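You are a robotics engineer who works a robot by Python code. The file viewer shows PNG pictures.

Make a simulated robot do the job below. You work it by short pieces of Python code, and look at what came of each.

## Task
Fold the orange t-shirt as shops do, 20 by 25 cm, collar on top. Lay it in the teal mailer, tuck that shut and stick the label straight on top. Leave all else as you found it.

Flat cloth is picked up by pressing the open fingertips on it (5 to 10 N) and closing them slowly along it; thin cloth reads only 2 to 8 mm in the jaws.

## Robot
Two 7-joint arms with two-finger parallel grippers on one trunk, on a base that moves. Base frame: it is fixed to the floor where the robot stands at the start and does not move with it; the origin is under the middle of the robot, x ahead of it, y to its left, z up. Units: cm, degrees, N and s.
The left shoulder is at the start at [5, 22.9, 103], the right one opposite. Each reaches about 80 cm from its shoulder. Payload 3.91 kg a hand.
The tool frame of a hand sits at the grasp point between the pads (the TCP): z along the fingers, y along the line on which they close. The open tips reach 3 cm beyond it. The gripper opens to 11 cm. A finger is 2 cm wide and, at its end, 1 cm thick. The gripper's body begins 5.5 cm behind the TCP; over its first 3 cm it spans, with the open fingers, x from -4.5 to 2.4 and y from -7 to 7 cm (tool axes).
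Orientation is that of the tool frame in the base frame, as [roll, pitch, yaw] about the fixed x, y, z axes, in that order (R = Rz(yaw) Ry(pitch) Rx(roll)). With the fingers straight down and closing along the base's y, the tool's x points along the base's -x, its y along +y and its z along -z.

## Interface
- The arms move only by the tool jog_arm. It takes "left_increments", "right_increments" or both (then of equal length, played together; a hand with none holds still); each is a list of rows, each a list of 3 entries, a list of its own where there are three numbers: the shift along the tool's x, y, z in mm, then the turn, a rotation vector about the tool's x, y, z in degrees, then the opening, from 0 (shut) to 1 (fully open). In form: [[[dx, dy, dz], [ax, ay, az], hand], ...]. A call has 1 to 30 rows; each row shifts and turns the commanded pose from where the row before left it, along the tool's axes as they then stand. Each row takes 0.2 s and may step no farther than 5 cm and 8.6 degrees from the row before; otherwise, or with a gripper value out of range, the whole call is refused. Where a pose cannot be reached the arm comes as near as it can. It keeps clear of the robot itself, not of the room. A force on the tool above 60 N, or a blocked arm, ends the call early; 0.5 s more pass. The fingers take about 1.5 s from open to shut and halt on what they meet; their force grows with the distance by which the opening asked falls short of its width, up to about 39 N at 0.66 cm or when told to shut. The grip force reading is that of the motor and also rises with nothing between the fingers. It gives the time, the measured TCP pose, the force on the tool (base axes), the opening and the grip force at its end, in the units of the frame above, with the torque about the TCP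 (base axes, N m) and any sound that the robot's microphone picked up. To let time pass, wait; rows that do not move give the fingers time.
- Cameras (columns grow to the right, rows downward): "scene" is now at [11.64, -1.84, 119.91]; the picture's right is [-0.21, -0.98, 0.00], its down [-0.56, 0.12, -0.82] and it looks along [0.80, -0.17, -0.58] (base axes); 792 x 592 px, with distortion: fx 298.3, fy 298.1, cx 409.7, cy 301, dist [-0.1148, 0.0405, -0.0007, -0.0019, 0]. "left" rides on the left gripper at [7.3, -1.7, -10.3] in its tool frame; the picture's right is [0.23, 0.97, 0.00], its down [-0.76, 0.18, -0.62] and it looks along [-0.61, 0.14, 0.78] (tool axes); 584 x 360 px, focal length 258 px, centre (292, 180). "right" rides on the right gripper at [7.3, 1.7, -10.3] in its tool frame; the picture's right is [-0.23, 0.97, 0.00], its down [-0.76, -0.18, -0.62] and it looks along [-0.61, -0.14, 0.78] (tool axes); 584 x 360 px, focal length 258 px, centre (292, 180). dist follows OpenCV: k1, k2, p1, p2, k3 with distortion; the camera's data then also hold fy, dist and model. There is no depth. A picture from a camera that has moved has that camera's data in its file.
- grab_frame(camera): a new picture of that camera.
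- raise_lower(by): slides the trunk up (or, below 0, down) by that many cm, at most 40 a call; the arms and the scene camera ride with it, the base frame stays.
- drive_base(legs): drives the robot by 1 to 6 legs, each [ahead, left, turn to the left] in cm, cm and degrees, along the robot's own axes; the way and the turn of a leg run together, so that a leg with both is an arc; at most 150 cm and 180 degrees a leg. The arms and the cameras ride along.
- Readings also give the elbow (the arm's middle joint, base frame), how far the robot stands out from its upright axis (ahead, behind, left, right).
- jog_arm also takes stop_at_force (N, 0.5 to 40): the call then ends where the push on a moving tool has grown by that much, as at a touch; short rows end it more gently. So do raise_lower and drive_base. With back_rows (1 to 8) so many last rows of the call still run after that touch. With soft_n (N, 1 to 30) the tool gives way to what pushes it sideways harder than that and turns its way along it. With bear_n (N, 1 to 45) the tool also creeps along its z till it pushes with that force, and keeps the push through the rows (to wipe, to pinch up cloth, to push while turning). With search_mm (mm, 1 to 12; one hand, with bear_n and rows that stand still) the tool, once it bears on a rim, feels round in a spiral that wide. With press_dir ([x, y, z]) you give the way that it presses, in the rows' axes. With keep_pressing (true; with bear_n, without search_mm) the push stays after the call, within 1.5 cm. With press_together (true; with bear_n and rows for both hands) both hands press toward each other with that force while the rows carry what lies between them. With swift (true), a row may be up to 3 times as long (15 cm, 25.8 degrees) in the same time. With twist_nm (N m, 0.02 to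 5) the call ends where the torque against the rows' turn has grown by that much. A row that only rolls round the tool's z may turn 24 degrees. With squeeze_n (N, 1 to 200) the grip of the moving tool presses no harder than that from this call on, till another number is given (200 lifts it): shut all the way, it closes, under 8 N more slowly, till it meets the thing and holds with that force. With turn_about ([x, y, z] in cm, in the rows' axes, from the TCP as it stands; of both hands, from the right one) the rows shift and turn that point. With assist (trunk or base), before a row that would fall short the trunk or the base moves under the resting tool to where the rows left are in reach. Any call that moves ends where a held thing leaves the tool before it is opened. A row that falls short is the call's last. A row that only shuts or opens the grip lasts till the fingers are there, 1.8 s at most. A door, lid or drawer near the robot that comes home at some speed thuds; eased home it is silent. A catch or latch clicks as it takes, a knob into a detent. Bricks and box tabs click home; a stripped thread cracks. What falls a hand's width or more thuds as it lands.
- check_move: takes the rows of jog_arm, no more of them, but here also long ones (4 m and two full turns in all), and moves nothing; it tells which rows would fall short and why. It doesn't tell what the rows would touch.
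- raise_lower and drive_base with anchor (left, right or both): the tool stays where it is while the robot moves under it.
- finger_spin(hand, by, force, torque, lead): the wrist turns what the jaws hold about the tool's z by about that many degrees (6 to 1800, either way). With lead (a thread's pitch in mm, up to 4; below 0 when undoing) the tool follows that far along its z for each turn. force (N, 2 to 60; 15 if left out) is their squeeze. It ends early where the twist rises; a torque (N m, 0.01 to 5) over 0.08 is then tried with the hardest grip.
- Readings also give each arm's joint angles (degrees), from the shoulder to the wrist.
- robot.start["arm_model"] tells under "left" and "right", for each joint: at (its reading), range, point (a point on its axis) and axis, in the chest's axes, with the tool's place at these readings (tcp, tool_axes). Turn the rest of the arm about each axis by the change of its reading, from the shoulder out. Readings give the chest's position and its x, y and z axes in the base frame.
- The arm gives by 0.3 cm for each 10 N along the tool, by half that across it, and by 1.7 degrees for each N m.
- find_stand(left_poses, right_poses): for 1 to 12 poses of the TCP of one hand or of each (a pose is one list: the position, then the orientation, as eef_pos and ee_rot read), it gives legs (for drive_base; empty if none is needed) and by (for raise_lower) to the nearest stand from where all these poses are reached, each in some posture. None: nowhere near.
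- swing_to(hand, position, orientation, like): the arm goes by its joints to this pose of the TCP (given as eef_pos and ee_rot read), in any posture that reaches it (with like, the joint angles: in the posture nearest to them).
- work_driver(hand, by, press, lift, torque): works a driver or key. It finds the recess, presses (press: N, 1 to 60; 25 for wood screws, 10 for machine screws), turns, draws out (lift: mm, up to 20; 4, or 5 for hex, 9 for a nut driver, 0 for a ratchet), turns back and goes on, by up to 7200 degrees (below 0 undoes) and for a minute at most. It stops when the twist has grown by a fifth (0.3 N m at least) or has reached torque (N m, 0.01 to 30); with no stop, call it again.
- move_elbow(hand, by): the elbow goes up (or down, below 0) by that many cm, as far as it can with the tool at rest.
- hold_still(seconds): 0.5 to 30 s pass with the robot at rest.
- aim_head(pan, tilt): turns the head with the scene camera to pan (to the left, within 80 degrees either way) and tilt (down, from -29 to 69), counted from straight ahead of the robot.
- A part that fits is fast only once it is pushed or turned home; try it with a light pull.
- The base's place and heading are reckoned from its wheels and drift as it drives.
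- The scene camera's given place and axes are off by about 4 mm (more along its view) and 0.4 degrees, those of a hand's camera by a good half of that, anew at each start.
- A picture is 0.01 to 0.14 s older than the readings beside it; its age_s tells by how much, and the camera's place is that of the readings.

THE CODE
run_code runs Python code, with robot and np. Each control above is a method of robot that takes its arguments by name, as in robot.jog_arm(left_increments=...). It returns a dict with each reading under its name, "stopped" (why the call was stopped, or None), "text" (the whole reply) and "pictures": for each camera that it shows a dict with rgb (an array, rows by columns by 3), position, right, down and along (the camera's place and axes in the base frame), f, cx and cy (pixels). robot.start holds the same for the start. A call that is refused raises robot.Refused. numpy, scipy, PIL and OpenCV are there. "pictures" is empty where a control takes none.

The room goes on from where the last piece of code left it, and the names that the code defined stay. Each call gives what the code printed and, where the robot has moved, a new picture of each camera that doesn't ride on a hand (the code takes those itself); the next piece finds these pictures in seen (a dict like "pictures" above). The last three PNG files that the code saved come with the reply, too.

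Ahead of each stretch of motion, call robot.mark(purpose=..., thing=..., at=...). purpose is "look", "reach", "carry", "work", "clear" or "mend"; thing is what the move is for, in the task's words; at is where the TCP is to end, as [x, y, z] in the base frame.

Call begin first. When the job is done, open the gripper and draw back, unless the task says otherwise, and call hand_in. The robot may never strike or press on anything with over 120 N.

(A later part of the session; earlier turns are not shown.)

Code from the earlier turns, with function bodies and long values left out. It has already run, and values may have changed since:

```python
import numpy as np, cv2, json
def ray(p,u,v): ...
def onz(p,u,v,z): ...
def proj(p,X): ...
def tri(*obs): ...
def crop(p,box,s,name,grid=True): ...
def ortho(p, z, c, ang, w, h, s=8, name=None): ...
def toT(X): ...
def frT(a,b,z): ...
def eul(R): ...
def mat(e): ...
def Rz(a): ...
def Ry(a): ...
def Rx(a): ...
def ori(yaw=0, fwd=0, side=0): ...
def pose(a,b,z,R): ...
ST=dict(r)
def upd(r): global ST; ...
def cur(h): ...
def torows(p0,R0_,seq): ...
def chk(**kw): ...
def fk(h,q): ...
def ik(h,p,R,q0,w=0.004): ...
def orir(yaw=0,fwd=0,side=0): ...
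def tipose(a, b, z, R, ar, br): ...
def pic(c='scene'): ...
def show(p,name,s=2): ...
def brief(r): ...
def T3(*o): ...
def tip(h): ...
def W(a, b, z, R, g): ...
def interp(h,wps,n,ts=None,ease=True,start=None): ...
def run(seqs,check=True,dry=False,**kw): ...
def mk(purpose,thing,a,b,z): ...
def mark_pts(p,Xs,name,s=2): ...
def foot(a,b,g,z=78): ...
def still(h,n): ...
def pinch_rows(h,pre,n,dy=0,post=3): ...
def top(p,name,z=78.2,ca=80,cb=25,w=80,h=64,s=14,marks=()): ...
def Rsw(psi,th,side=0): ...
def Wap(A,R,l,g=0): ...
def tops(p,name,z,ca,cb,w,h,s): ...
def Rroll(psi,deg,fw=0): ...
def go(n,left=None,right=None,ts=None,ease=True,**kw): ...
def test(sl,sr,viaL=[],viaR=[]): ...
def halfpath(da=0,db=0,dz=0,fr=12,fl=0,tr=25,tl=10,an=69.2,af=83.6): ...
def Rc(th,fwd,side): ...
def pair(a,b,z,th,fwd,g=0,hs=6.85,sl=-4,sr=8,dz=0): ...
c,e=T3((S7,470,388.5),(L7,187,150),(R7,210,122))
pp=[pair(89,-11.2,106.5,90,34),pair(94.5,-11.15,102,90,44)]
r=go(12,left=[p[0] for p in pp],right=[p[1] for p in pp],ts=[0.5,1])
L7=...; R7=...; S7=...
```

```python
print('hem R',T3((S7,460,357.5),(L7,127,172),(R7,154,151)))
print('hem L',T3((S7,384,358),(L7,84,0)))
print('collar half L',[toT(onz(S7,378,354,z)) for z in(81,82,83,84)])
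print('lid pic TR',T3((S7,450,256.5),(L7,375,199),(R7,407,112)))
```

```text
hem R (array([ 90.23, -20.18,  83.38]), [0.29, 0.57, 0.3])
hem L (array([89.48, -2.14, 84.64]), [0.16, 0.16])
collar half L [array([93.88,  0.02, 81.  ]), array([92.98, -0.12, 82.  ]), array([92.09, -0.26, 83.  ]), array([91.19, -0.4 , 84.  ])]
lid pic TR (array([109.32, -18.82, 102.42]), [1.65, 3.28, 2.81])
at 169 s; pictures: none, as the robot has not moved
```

```python
mk('carry','orange t-shirt',71.8,-11.3,83.8)
prof=[(95.4,100.4,44),(94.6,98.4,44),(92.8,96.2,43),(86,90.8,37),(79,85.5,29),(74.5,82.2,21),(72.6,81.0,17)]
pp=[pair(a,-11.15-0.25*(95-a)/22,z,90,f) for a,z,f in prof]
r=go(28,left=[p[0] for p in pp],right=[p[1] for p in pp],ts=[2.5,5,8,16,24,29.5,32])
if r:
    S7=pic();L7=pic('left');R7=pic('right'); show(L7,'l.png'); show(R7,'r.png'); crop(S7,(310,290,540,500),5,'s.png')
```

```text
t 174.6 stopped: None
l T [71.7  -4.29 83.86] rot [163.0, 3.8, 78.0] F [-0.4, -0.3, 0.5] w 0.67 gf 16.9 q [76.3, 21.5, -112.6, 104.6, 50.4, -64.4, 6.8]
r T [ 71.76 -18.57  83.94] rot [163.1, -7.8, 81.5] F [-1.0, 1.4, -1.2] w 0.61 gf 16.7 q [61.5, 39.3, -95.6, 111.2, -135.4, 65.7, -9.4]
["left joints allow a turn about the tool's z of: [200.0, -230.0]", "right joints allow a turn about the tool's z of: [220.0, -200.0]"]
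 tip left [72.58 -4.5  81.  ]
 tip right [ 72.62 -18.15  81.1 ]
at 176 s; pictures: scene, l.png, r.png, s.png
```

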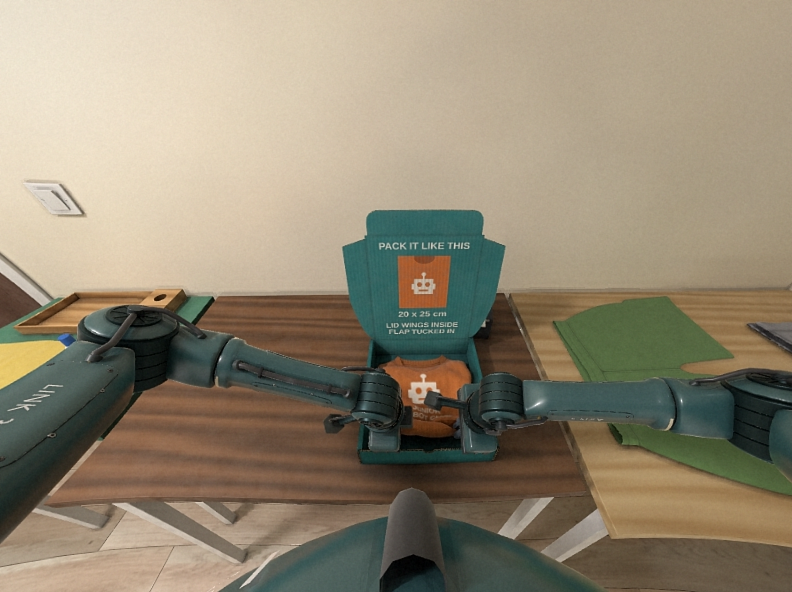

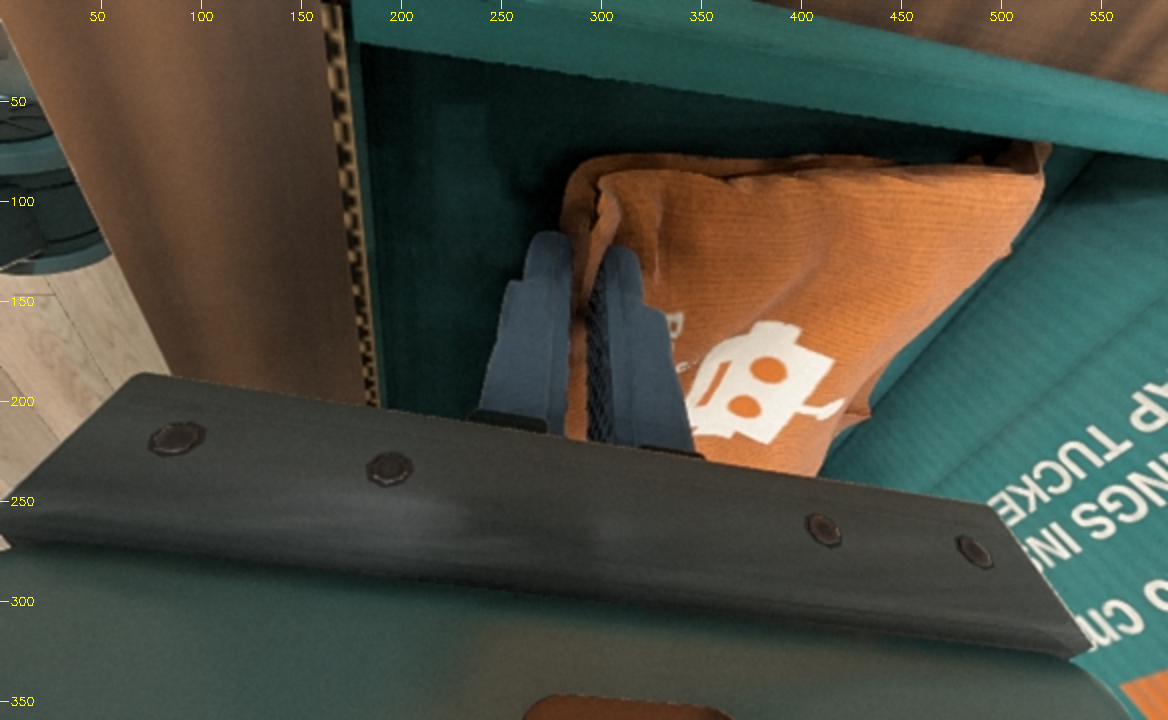

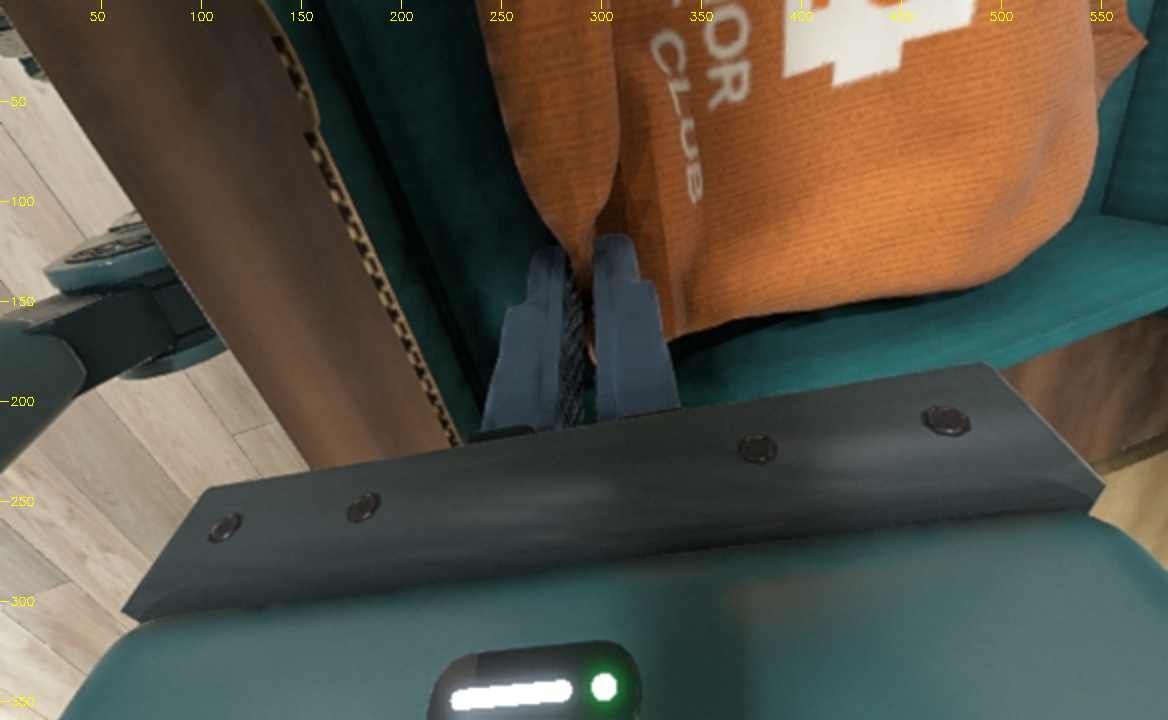

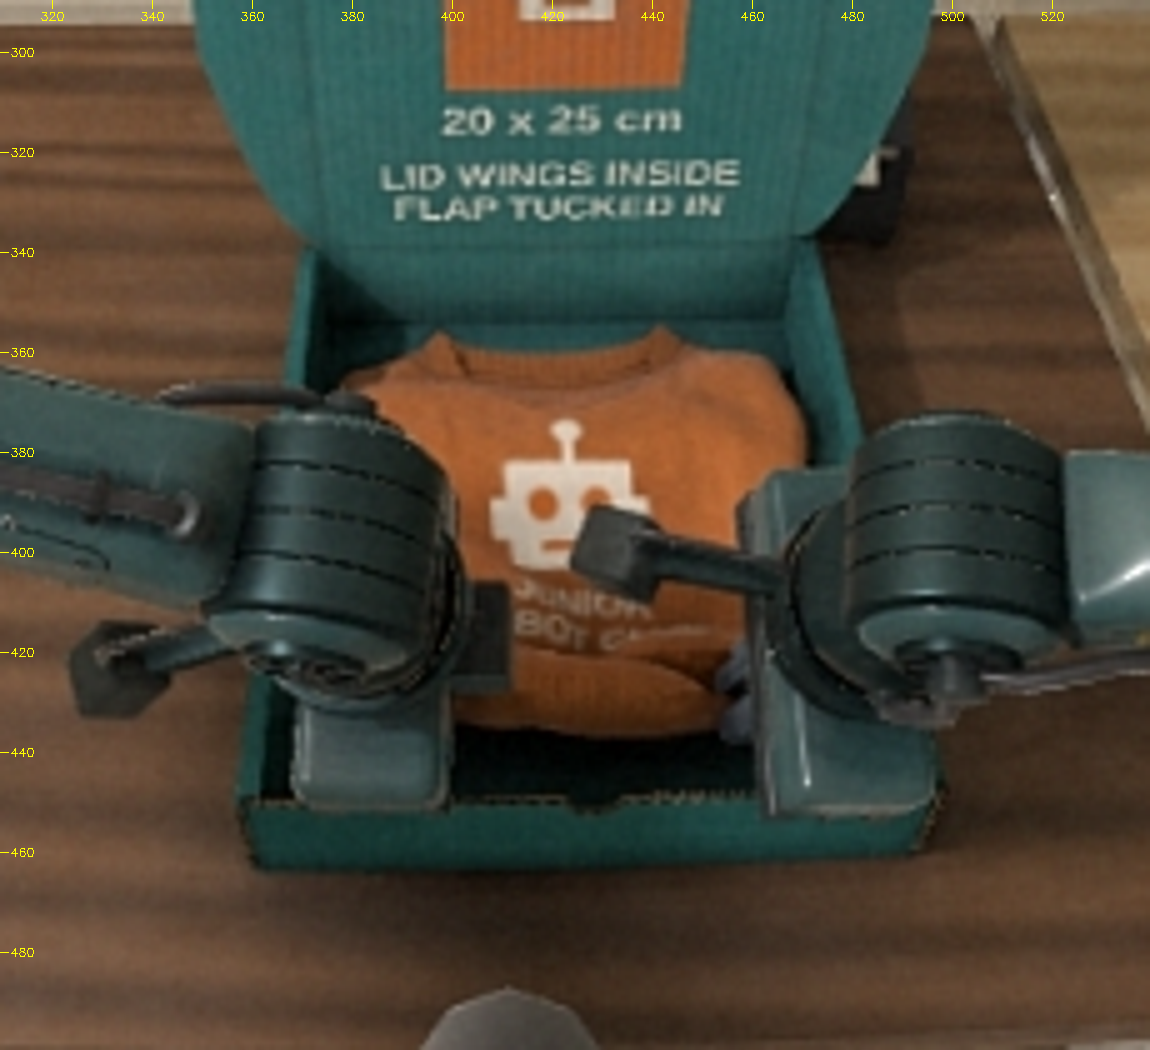

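```python
S8=pic('scene');L8=pic('left');R8=pic('right')
show(S8,'s.png');show(L8,'l.png');show(R8,'r.png')
print(tip('left'),tip('right'))
import inspect
print(ST.keys())
```

```text
[72.58 -4.5  81.  ] [ 72.62 -18.15  81.1 ]
dict_keys(['stopped', 'text', 'time', 'left_eef_pos', 'left_ee_rot', 'left_wrist_force', 'left_wrist_torque', 'left_grip_width', 'left_finger_force', 'left_joint angles', 'left_elbow', 'right_eef_pos', 'right_ee_rot', 'right_wrist_force', 'right_wrist_torque', 'right_grip_width', 'right_finger_force', 'right_joint angles', 'right_elbow', 'trunk travel left (down, up)', 'robot x, y, heading', 'stands out', 'chest position', 'chest axes', 'head pan, tilt', 'pictures', "left joints allow a turn about the tool's z of", "right joints allow a turn about the tool's z of", 'left_mean force', 'right_mean force', 'left_still pressing with', 'right_still pressing with', 'left hand out of reach, approached as far as the arm can'])
at 177 s; pictures: s.png, l.png, r.png
```

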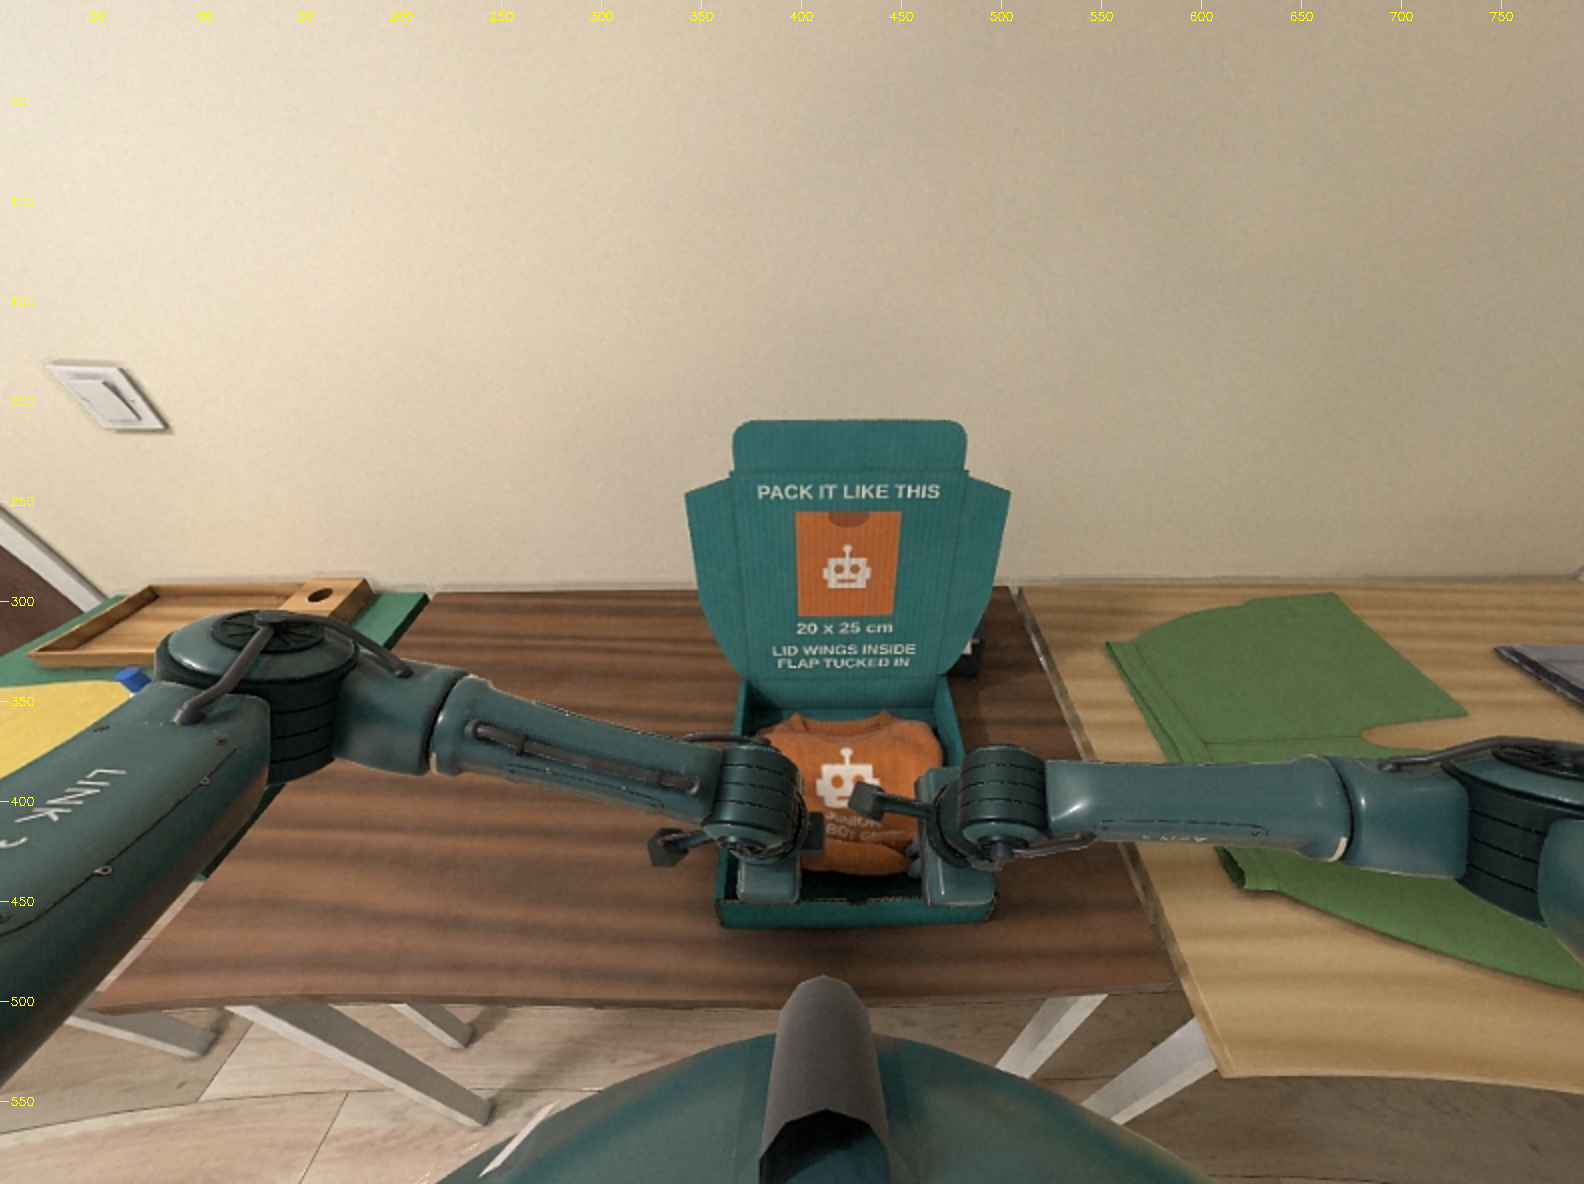

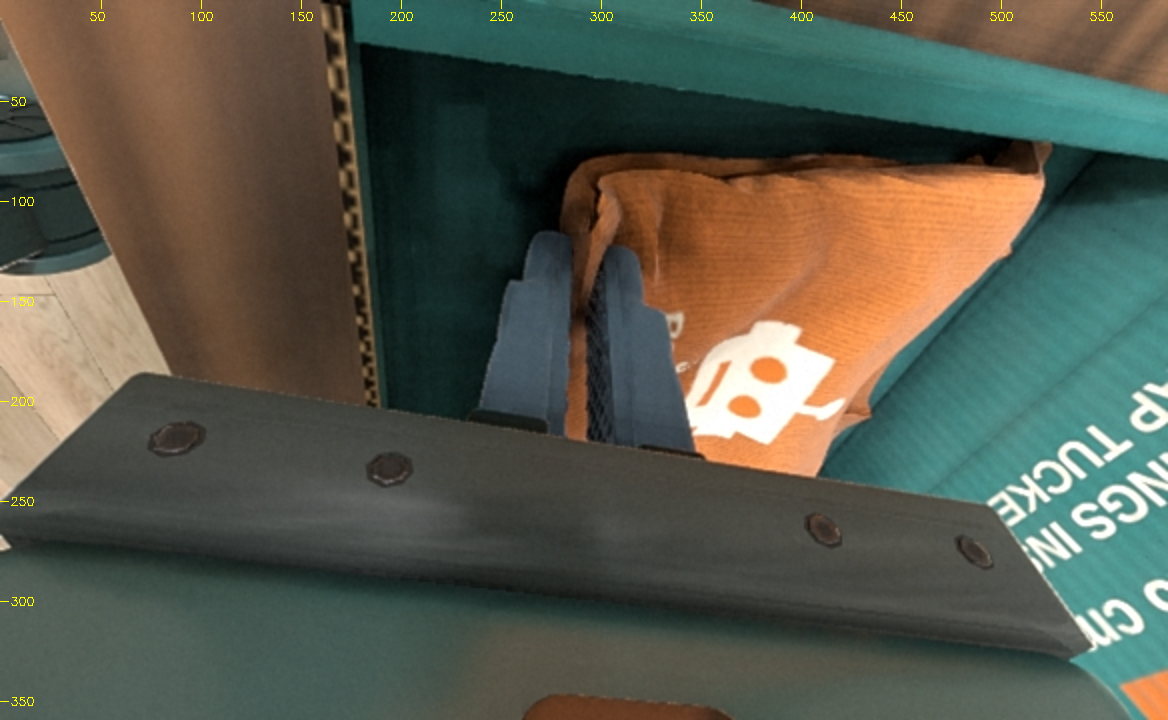

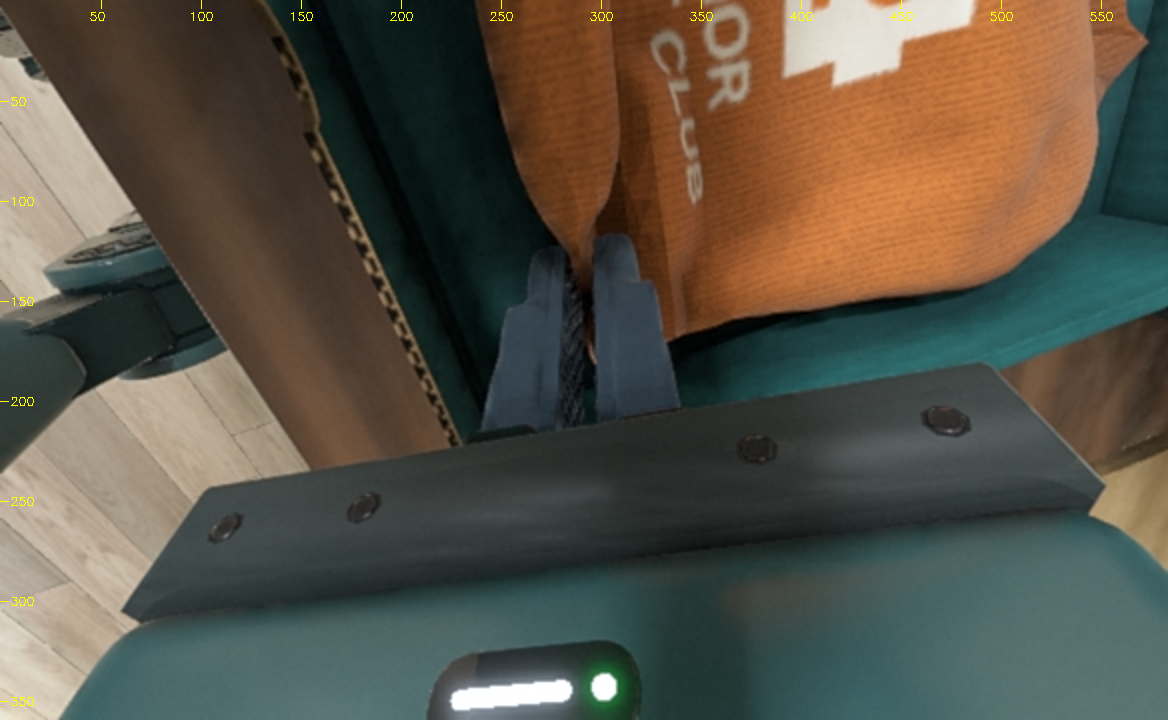

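```python
crop(S8,(335,305,515,475),7,'c.png')
top(S8,'t.png',z=80.5,ca=83,cb=-11.3,w=40,h=40,s=26)
print(ST['text'])
```

```text
time: 174.6
left_eef_pos: [69.63, -17.65, 83.86]
left_ee_rot: [163.0, 3.8, 78.0]
left_wrist_force: [-0.4, -0.3, 0.5]
left_wrist_torque: [0.06, -0.08, 0.08]
left_grip_width: 0.67
left_finger_force: 16.9
left_joint angles: [76.3, 21.5, -112.6, 104.6, 50.4, -64.4, 6.8]
left_elbow: [67.6, 11.99, 114.2]
right_eef_pos: [67.01, -31.69, 83.94]
right_ee_rot: [163.1, -7.8, 81.5]
right_wrist_force: [-1.0, 1.4, -1.2]
right_wrist_torque: [-0.22, -0.3, -0.08]
right_grip_width: 0.61
right_finger_force: 16.7
right_joint angles: [61.5, 39.3, -95.6, 111.2, -135.4, 65.7, -9.4]
right_elbow: [47.8, -59.1, 109.7]
left joints allow a turn about the tool's z of: [200.0, -230.0]
right joints allow a turn about the tool's z of: [220.0, -200.0]
trunk travel left (down, up): [-43.9, 6.4]
robot x, y, heading: [28.64, -14.24, -10.6]
stands out: [45.0, 30.0, 39.0, 47.0]
chest position: [28.66, -13.8, 121.93]
chest axes: [[0.9829, -0.1843, 0.0], [0.1843, 0.9829, 0.0], [0.0, 0.0, 1.0]]
head pan, tilt: [-0.1, 38.0]
at 177 s; pictures: c.png, t.png
```

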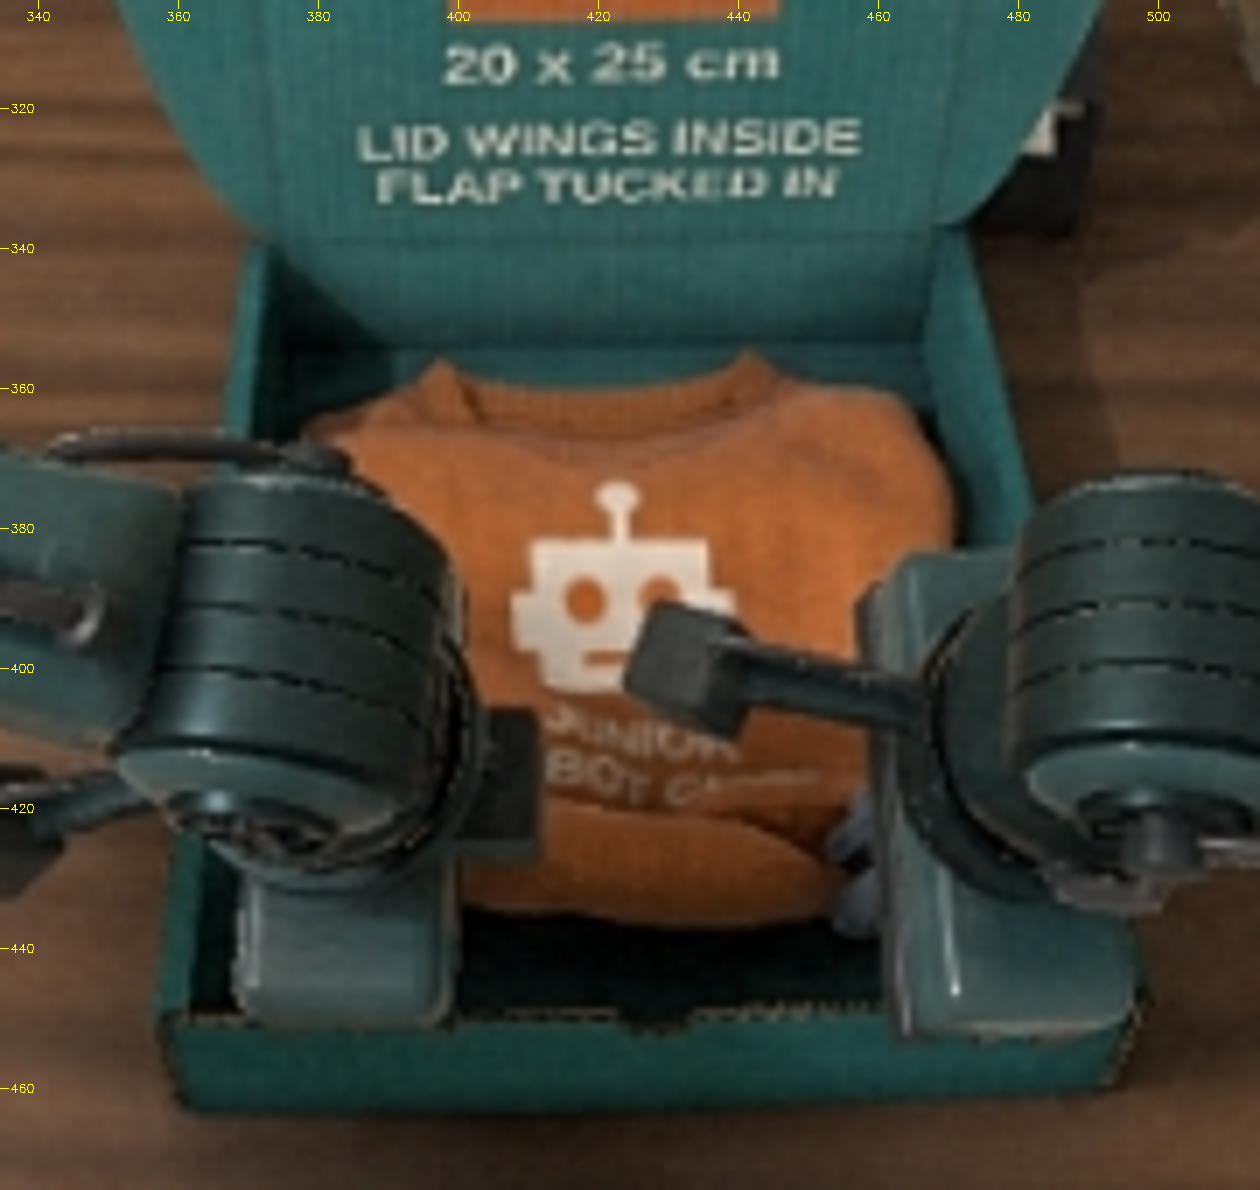

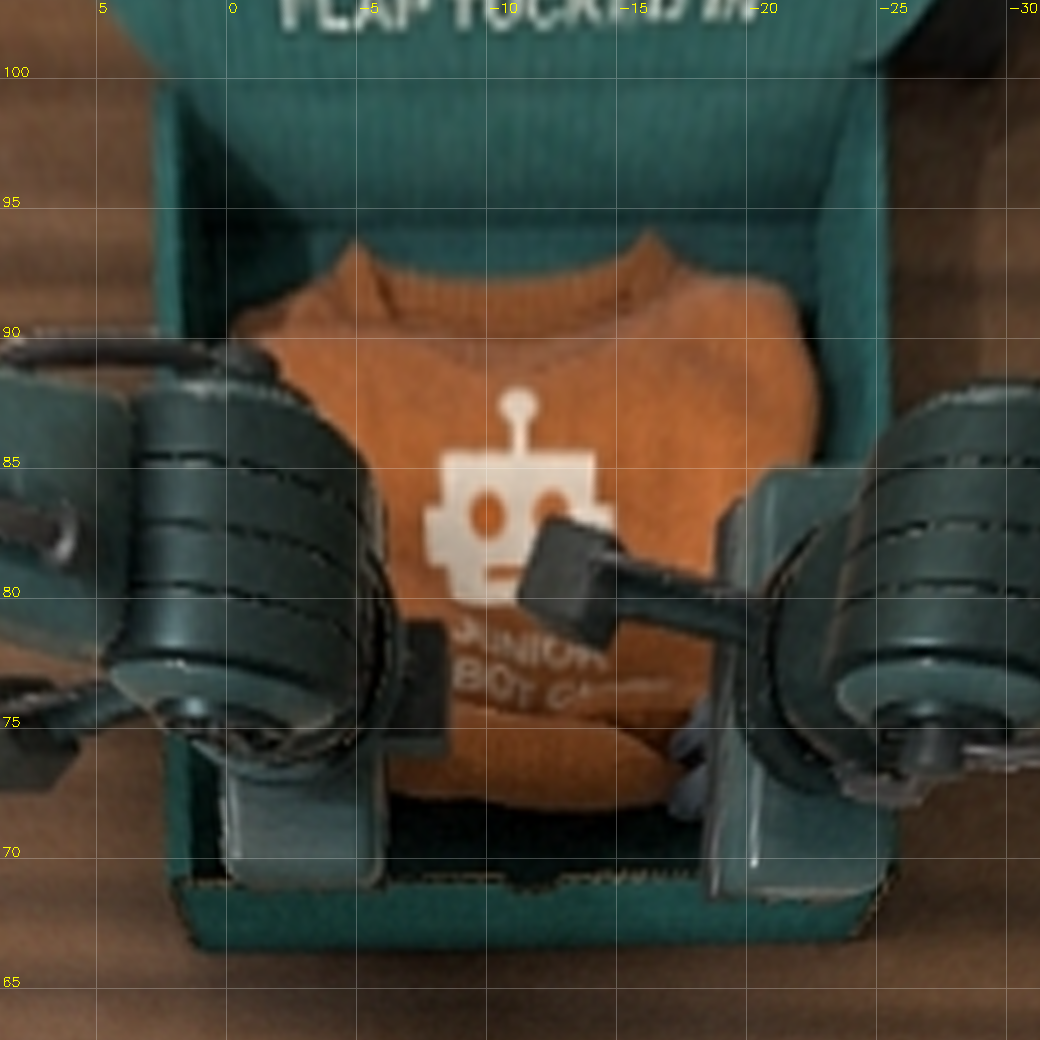

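```python
mk('carry','orange t-shirt',72.4,-11.4,80.2)
l,r=pair(72.5,-11.35,80.0,90,20,0)
res=go(4,left=[l],right=[r],stop_at_force=8)
if res and not res['stopped']:
    mk('clear','orange t-shirt',73,-11.4,88)
    l1,r1=pair(72.9,-11.35,80.1,90,19,2.2)
    res=go(4,left=[l1],right=[r1],squeeze_n=200)
    l2,r2=pair(72.1,-11.35,83.0,90,17,2.2)
    l3,r3=pair(72.3,-11.35,87.0,90,10,2.2)
    res=go(7,left=[l2,l3],right=[r2,r3])
S9=pic('scene');L9=pic('left');R9=pic('right')
crop(S9,(335,305,515,475),7,'c.png');show(L9,'l.png');show(R9,'r.png')
```

```text
t 178.7 stopped: None
l T [71.53 -4.3  82.86] rot [160.1, 3.8, 77.9] F [-0.7, -0.1, 0.5] w 0.67 gf 16.5 q [74.6, 21.1, -113.7, 104.9, 44.7, -64.7, 10.0]
r T [ 71.49 -18.61  82.83] rot [159.9, -7.6, 81.9] F [0.2, 0.0, 0.7] w 0.61 gf 16.5 q [59.4, 39.4, -96.6, 111.7, -141.9, 64.6, -6.7]
["left joints allow a turn about the tool's z of: [210.0, -220.0]", "right joints allow a turn about the tool's z of: [220.0, -200.0]"]
 tip left [72.55 -4.51 80.05]
 tip right [ 72.51 -18.19  80.04]
t 179.9 stopped: None
l T [71.91 -4.32 82.89] rot [160.6, 3.8, 77.9] F [-0.2, 0.2, 0.4] w 2.15 gf 0.1 q [74.8, 21.1, -113.4, 104.0, 45.9, -64.2, 8.8]
r T [ 71.9  -18.58  82.83] rot [160.4, -7.2, 81.9] F [0.0, 0.1, 0.1] w 2.15 gf 0.1 q [59.8, 38.8, -96.4, 110.6, -140.6, 64.9, -7.6]
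["left joints allow a turn about the tool's z of: [210.0, -230.0]", "right joints allow a turn about the tool's z of: [220.0, -200.0]"]
 tip left [72.91 -4.53 80.07]
 tip right [ 72.89 -18.17  80.03]
t 181.7 stopped: None
l T [71.83 -4.34 90.  ] rot [170.1, 3.9, 78.5] F [0.2, -0.1, 0.0] w 2.15 gf 0.1 q [82.2, 23.5, -106.1, 106.6, 67.1, -69.5, -1.4]
r T [ 71.8  -18.7   89.99] rot [170.0, -8.2, 80.5] F [-0.3, 0.4, 0.0] w 2.15 gf 0.1 q [67.9, 40.5, -90.2, 113.8, -118.9, 73.1, -14.3]
["left joints allow a turn about the tool's z of: [180.0, -230.0]", "right joints allow a turn about the tool's z of: [230.0, -180.0]"]
 tip left [72.34 -4.55 87.05]
 tip right [ 72.31 -18.26  87.07]
at 182 s; pictures: scene, c.png, l.png, r.png
```

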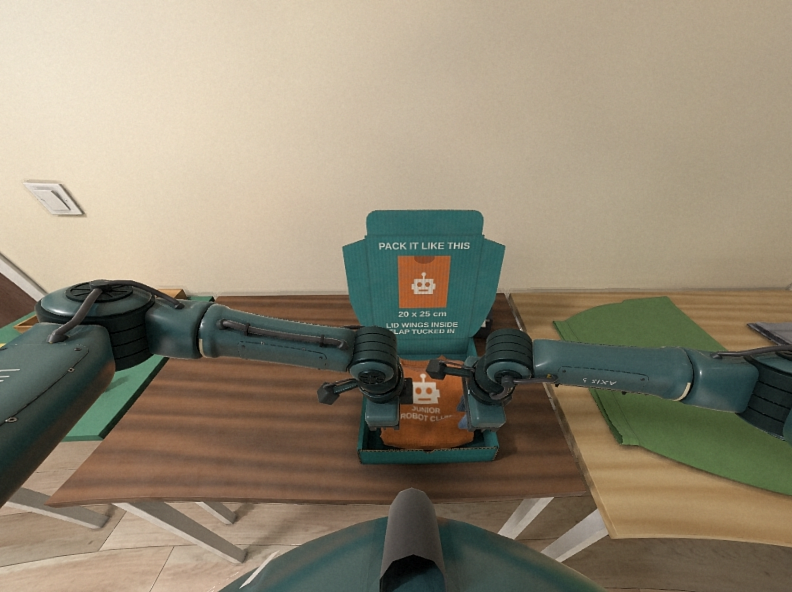

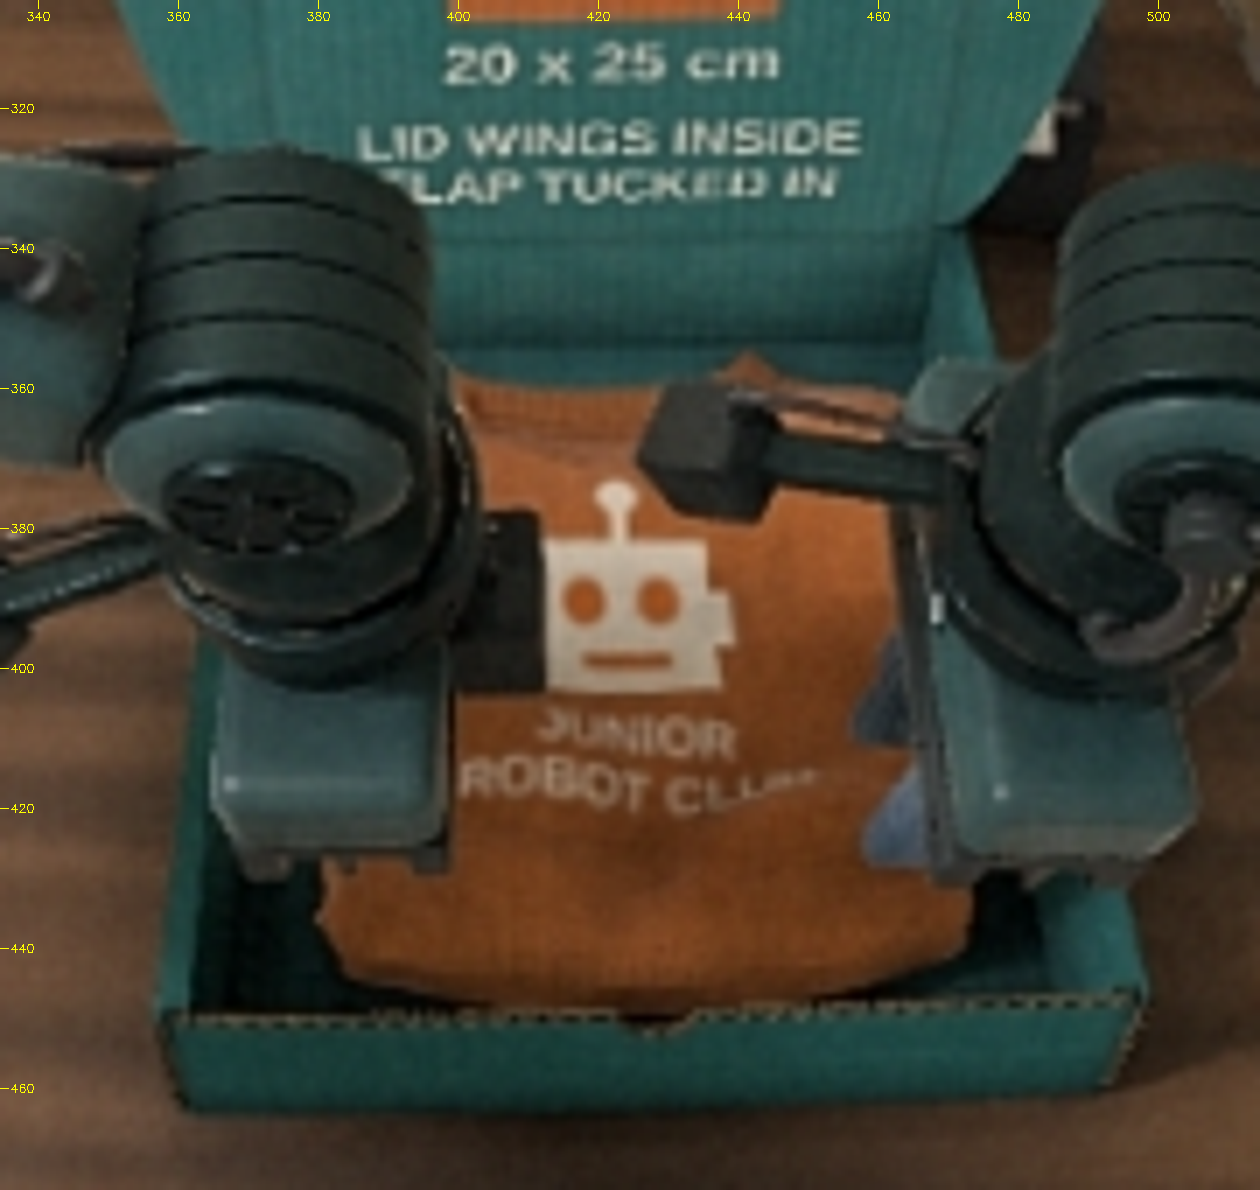

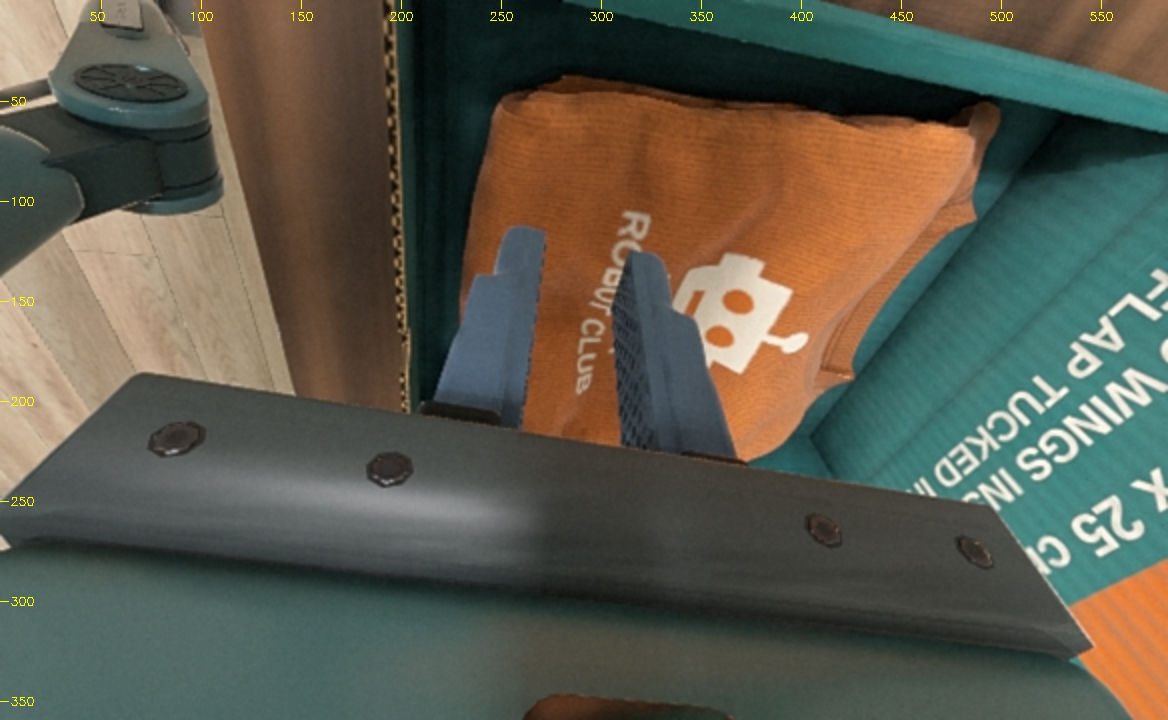

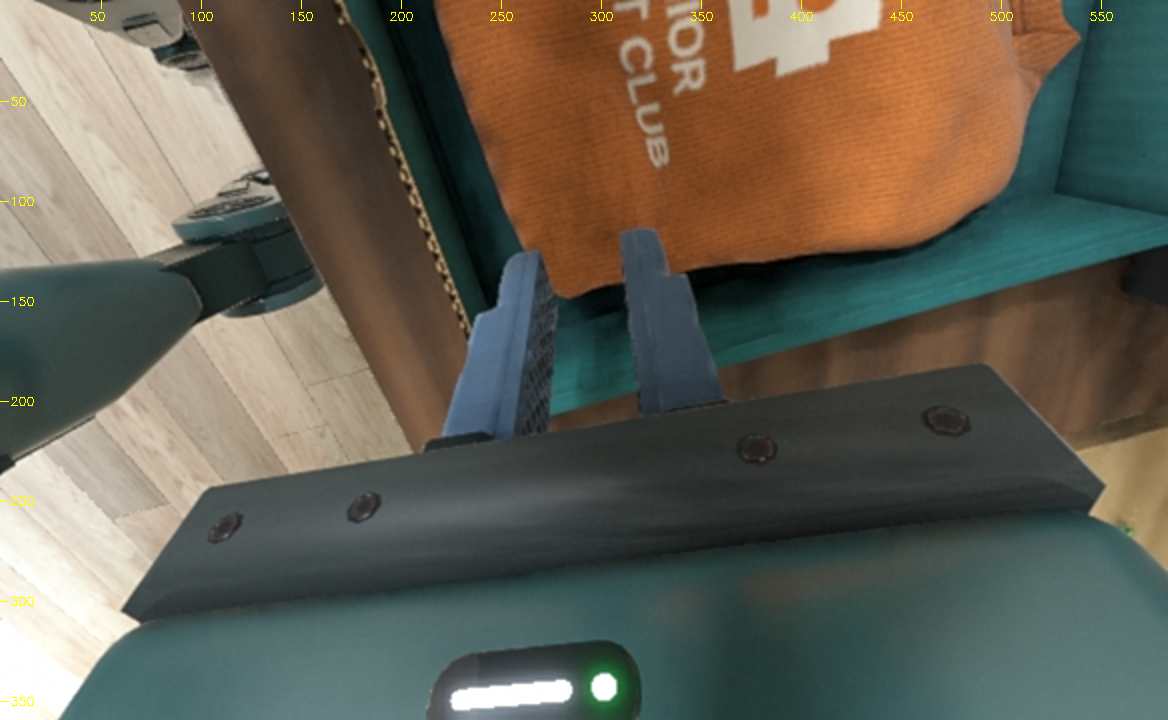

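```python
print('antenna',T3((S9,422.5,375.5),(L9,396.5,170.5)))
print('Lneck',T3((S8,397.3,356),(L9,486,109)))
print('Rneck',T3((S9,441.5,355),(L9,426,189),(R9,539,20)))
print('FL',T3((S9,383,443),(L9,249,50)))
print('FR',T3((S9,472,440),(R9,280,148)))
print('Lsh',T3((S8,378,365),(L9,495,52)))
print('Rsh',T3((S8,463,362),(R9,503,92)))
print('B end',T3((S9,451,416),(R9,329,82),(L9,291,196)))
print('R start',T3((S9,400.5,416),(L9,316,106)))
print('head TR',T3((S9,435.5,381.7),(R9,414,24)))
print('head BR',T3((S9,437.5,403),(R9,366,29)))
for z in (79,80):
    print(z,'front edge',[toT(onz(R9,u,v,z)) for u,v in((218,2),(240,65),(262,128))],[toT(onz(L9,u,v,z)) for u,v in((240,85),(230,150))])
top(L9,'t1.png',z=79.8,ca=83,cb=-11.3,w=36,h=36,s=24)
top(R9,'t2.png',z=79.8,ca=83,cb=-11.3,w=36,h=36,s=24)
```

```text
antenna (array([ 86.81, -11.19,  80.96]), [0.22, 0.22])
Lneck (array([97.06, -4.72, 76.53]), [0.09, 0.09])
Rneck (array([ 96.72, -16.91,  77.49]), [0.23, 0.15, 0.29])
FL (array([70.19, -2.53, 80.5 ]), [0.45, 0.45])
FR (array([ 71.49, -21.12,  79.99]), [0.34, 0.34])
Lsh (array([95.5 ,  0.49, 74.38]), [0.24, 0.24])
Rsh (array([ 90.72, -21.24,  81.56]), [0.02, 0.02])
B end (array([ 76.69, -17.07,  79.92]), [0.18, 0.12, 0.29])
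R start (array([76.41, -5.99, 79.93]), [0.48, 0.48])
head TR (array([ 77.45, -13.41,  91.34]), [0.35, 0.35])
head BR (array([ 80.09, -14.21,  80.09]), [0.11, 0.11])
79 front edge [array([ 70.11, -10.1 ,  79.  ]), array([ 70.3 , -14.31,  79.  ]), array([ 70.53, -19.6 ,  79.  ])] [array([69.6 , -5.36, 79.  ]), array([ 69.28, -11.89,  79.  ])]
80 front edge [array([ 70.18, -10.23,  80.  ]), array([ 70.36, -14.25,  80.  ]), array([ 70.58, -19.3 ,  80.  ])] [array([69.54, -4.91, 80.  ]), array([ 69.24, -11.12,  80.  ])]
at 182 s; pictures: t1.png, t2.png
```

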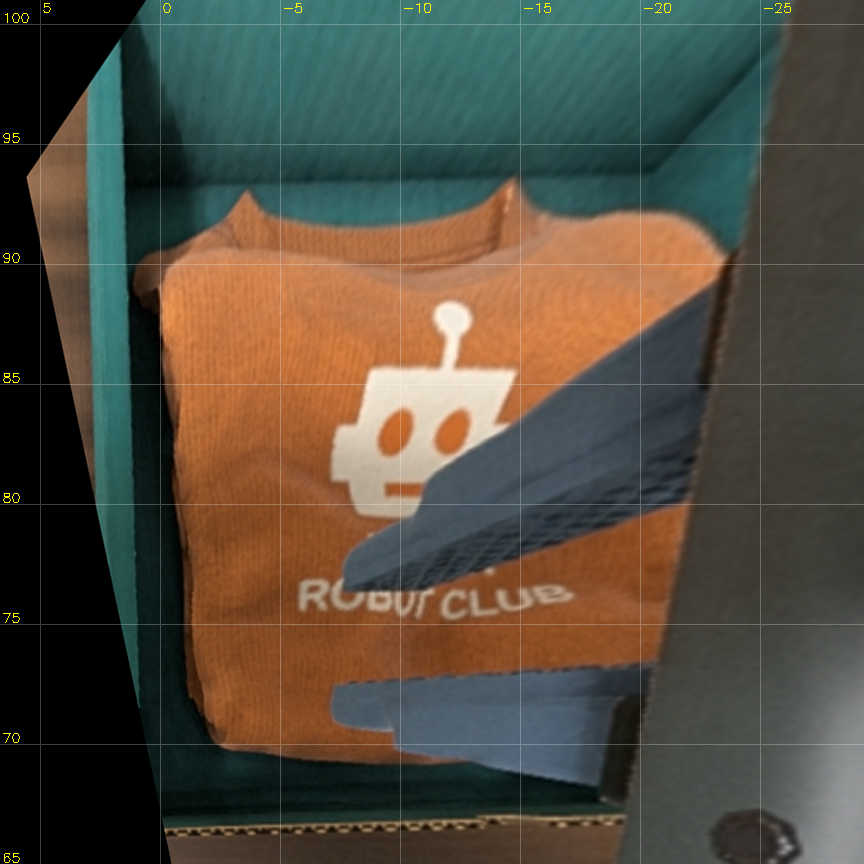

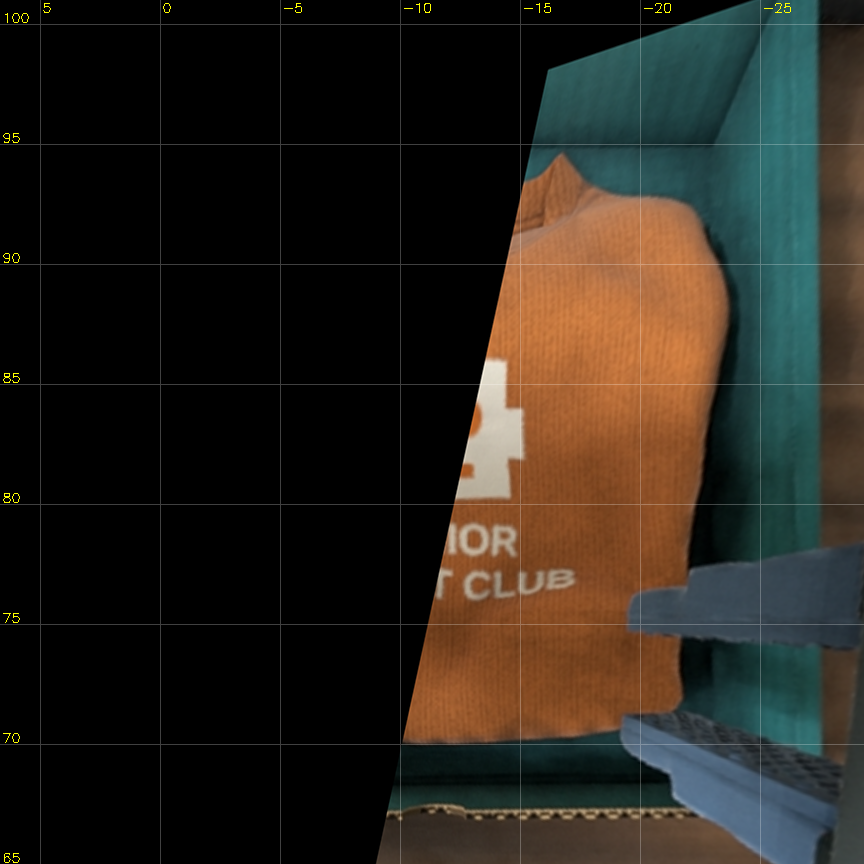

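```python
print('wheel',T3((L9,65,41),(R9,118,108)))
crop(S9,(330,200,520,350),7,'c.png')
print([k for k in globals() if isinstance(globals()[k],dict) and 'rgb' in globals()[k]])
for k in [k for k in globals() if isinstance(globals()[k],dict) and 'rgb' in globals()[k]]:
    p=globals()[k]
    u=proj(p,[frT(97.9,5.5,109.5),frT(97.9,-28,109.5),frT(97.9,-11,118)])
    H,Wd=p['rgb'].shape[:2]
    dep=(frT(97.9,-11,109.5)-np.array(p['position']))@np.array(p['along'])
    print(k,np.round(toT(p['position']),1),[bool(dep>0 and 0<x<Wd and 0<y<H) for x,y in u])
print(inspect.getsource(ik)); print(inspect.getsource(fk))
am=robot.start['arm_model']
print(am)
print(robot.start['stands out'])
```

```text
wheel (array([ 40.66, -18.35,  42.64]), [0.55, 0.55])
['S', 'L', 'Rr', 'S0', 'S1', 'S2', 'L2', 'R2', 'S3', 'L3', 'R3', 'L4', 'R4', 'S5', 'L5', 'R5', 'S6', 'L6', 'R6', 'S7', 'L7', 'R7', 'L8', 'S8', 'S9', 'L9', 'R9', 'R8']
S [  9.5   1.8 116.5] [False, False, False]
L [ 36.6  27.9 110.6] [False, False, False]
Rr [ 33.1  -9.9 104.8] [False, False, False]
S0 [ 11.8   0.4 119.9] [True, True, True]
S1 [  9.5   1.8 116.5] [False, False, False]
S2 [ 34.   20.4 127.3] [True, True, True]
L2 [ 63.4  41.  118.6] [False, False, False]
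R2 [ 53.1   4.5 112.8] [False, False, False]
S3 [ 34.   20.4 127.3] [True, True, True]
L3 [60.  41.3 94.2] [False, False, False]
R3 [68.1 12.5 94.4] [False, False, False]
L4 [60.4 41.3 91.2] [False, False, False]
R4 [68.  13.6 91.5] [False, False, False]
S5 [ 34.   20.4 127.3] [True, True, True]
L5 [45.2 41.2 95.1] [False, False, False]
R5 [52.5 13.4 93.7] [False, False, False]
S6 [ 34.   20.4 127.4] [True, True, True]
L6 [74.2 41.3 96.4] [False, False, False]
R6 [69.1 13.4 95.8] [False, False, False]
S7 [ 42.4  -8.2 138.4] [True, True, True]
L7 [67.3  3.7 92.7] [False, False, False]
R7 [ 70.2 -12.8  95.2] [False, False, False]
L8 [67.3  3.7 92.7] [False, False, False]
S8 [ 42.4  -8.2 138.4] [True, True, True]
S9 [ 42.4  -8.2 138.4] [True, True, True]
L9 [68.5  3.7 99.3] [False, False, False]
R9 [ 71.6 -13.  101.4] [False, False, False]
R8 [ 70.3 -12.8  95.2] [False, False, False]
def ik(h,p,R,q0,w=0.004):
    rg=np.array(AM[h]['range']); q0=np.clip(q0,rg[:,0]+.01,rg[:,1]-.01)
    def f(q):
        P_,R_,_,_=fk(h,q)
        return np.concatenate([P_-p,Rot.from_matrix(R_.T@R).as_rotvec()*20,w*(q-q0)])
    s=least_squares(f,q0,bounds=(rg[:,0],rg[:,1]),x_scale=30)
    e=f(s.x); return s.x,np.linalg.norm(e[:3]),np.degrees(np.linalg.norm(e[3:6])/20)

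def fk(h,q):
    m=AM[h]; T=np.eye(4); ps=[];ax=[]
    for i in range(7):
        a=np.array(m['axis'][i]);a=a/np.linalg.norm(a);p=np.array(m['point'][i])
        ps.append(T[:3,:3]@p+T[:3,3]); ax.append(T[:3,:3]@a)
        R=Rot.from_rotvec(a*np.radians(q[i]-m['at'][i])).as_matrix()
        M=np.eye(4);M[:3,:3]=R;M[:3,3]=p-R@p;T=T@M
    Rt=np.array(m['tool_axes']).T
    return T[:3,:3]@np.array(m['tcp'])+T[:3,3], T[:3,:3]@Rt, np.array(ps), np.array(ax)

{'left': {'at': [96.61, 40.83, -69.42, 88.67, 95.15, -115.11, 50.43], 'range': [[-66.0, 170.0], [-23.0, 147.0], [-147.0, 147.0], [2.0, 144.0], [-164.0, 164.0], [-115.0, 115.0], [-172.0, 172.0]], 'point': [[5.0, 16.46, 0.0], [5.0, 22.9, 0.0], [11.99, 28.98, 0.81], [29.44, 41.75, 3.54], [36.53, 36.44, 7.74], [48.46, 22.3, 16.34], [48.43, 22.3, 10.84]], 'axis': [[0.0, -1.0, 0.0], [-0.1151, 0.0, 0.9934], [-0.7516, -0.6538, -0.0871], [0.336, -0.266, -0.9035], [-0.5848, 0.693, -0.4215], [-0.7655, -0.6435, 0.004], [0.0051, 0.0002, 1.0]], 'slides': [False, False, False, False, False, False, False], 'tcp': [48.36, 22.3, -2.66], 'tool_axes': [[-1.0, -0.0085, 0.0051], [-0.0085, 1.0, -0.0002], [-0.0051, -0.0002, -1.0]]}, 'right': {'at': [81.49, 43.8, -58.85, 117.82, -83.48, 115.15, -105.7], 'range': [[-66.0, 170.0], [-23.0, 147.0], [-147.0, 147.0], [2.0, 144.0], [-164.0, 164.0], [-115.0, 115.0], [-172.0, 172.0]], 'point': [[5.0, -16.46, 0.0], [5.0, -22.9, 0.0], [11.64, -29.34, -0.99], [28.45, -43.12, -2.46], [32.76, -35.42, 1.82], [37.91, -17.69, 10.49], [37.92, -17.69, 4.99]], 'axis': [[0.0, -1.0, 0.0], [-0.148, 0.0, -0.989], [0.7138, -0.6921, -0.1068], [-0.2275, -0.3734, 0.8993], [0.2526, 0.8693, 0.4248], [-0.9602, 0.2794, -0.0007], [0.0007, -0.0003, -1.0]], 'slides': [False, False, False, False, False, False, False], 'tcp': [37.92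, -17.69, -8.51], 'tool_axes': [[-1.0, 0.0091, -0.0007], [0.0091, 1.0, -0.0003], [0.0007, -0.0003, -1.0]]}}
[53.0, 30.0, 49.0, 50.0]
at 182 s; pictures: c.png
```

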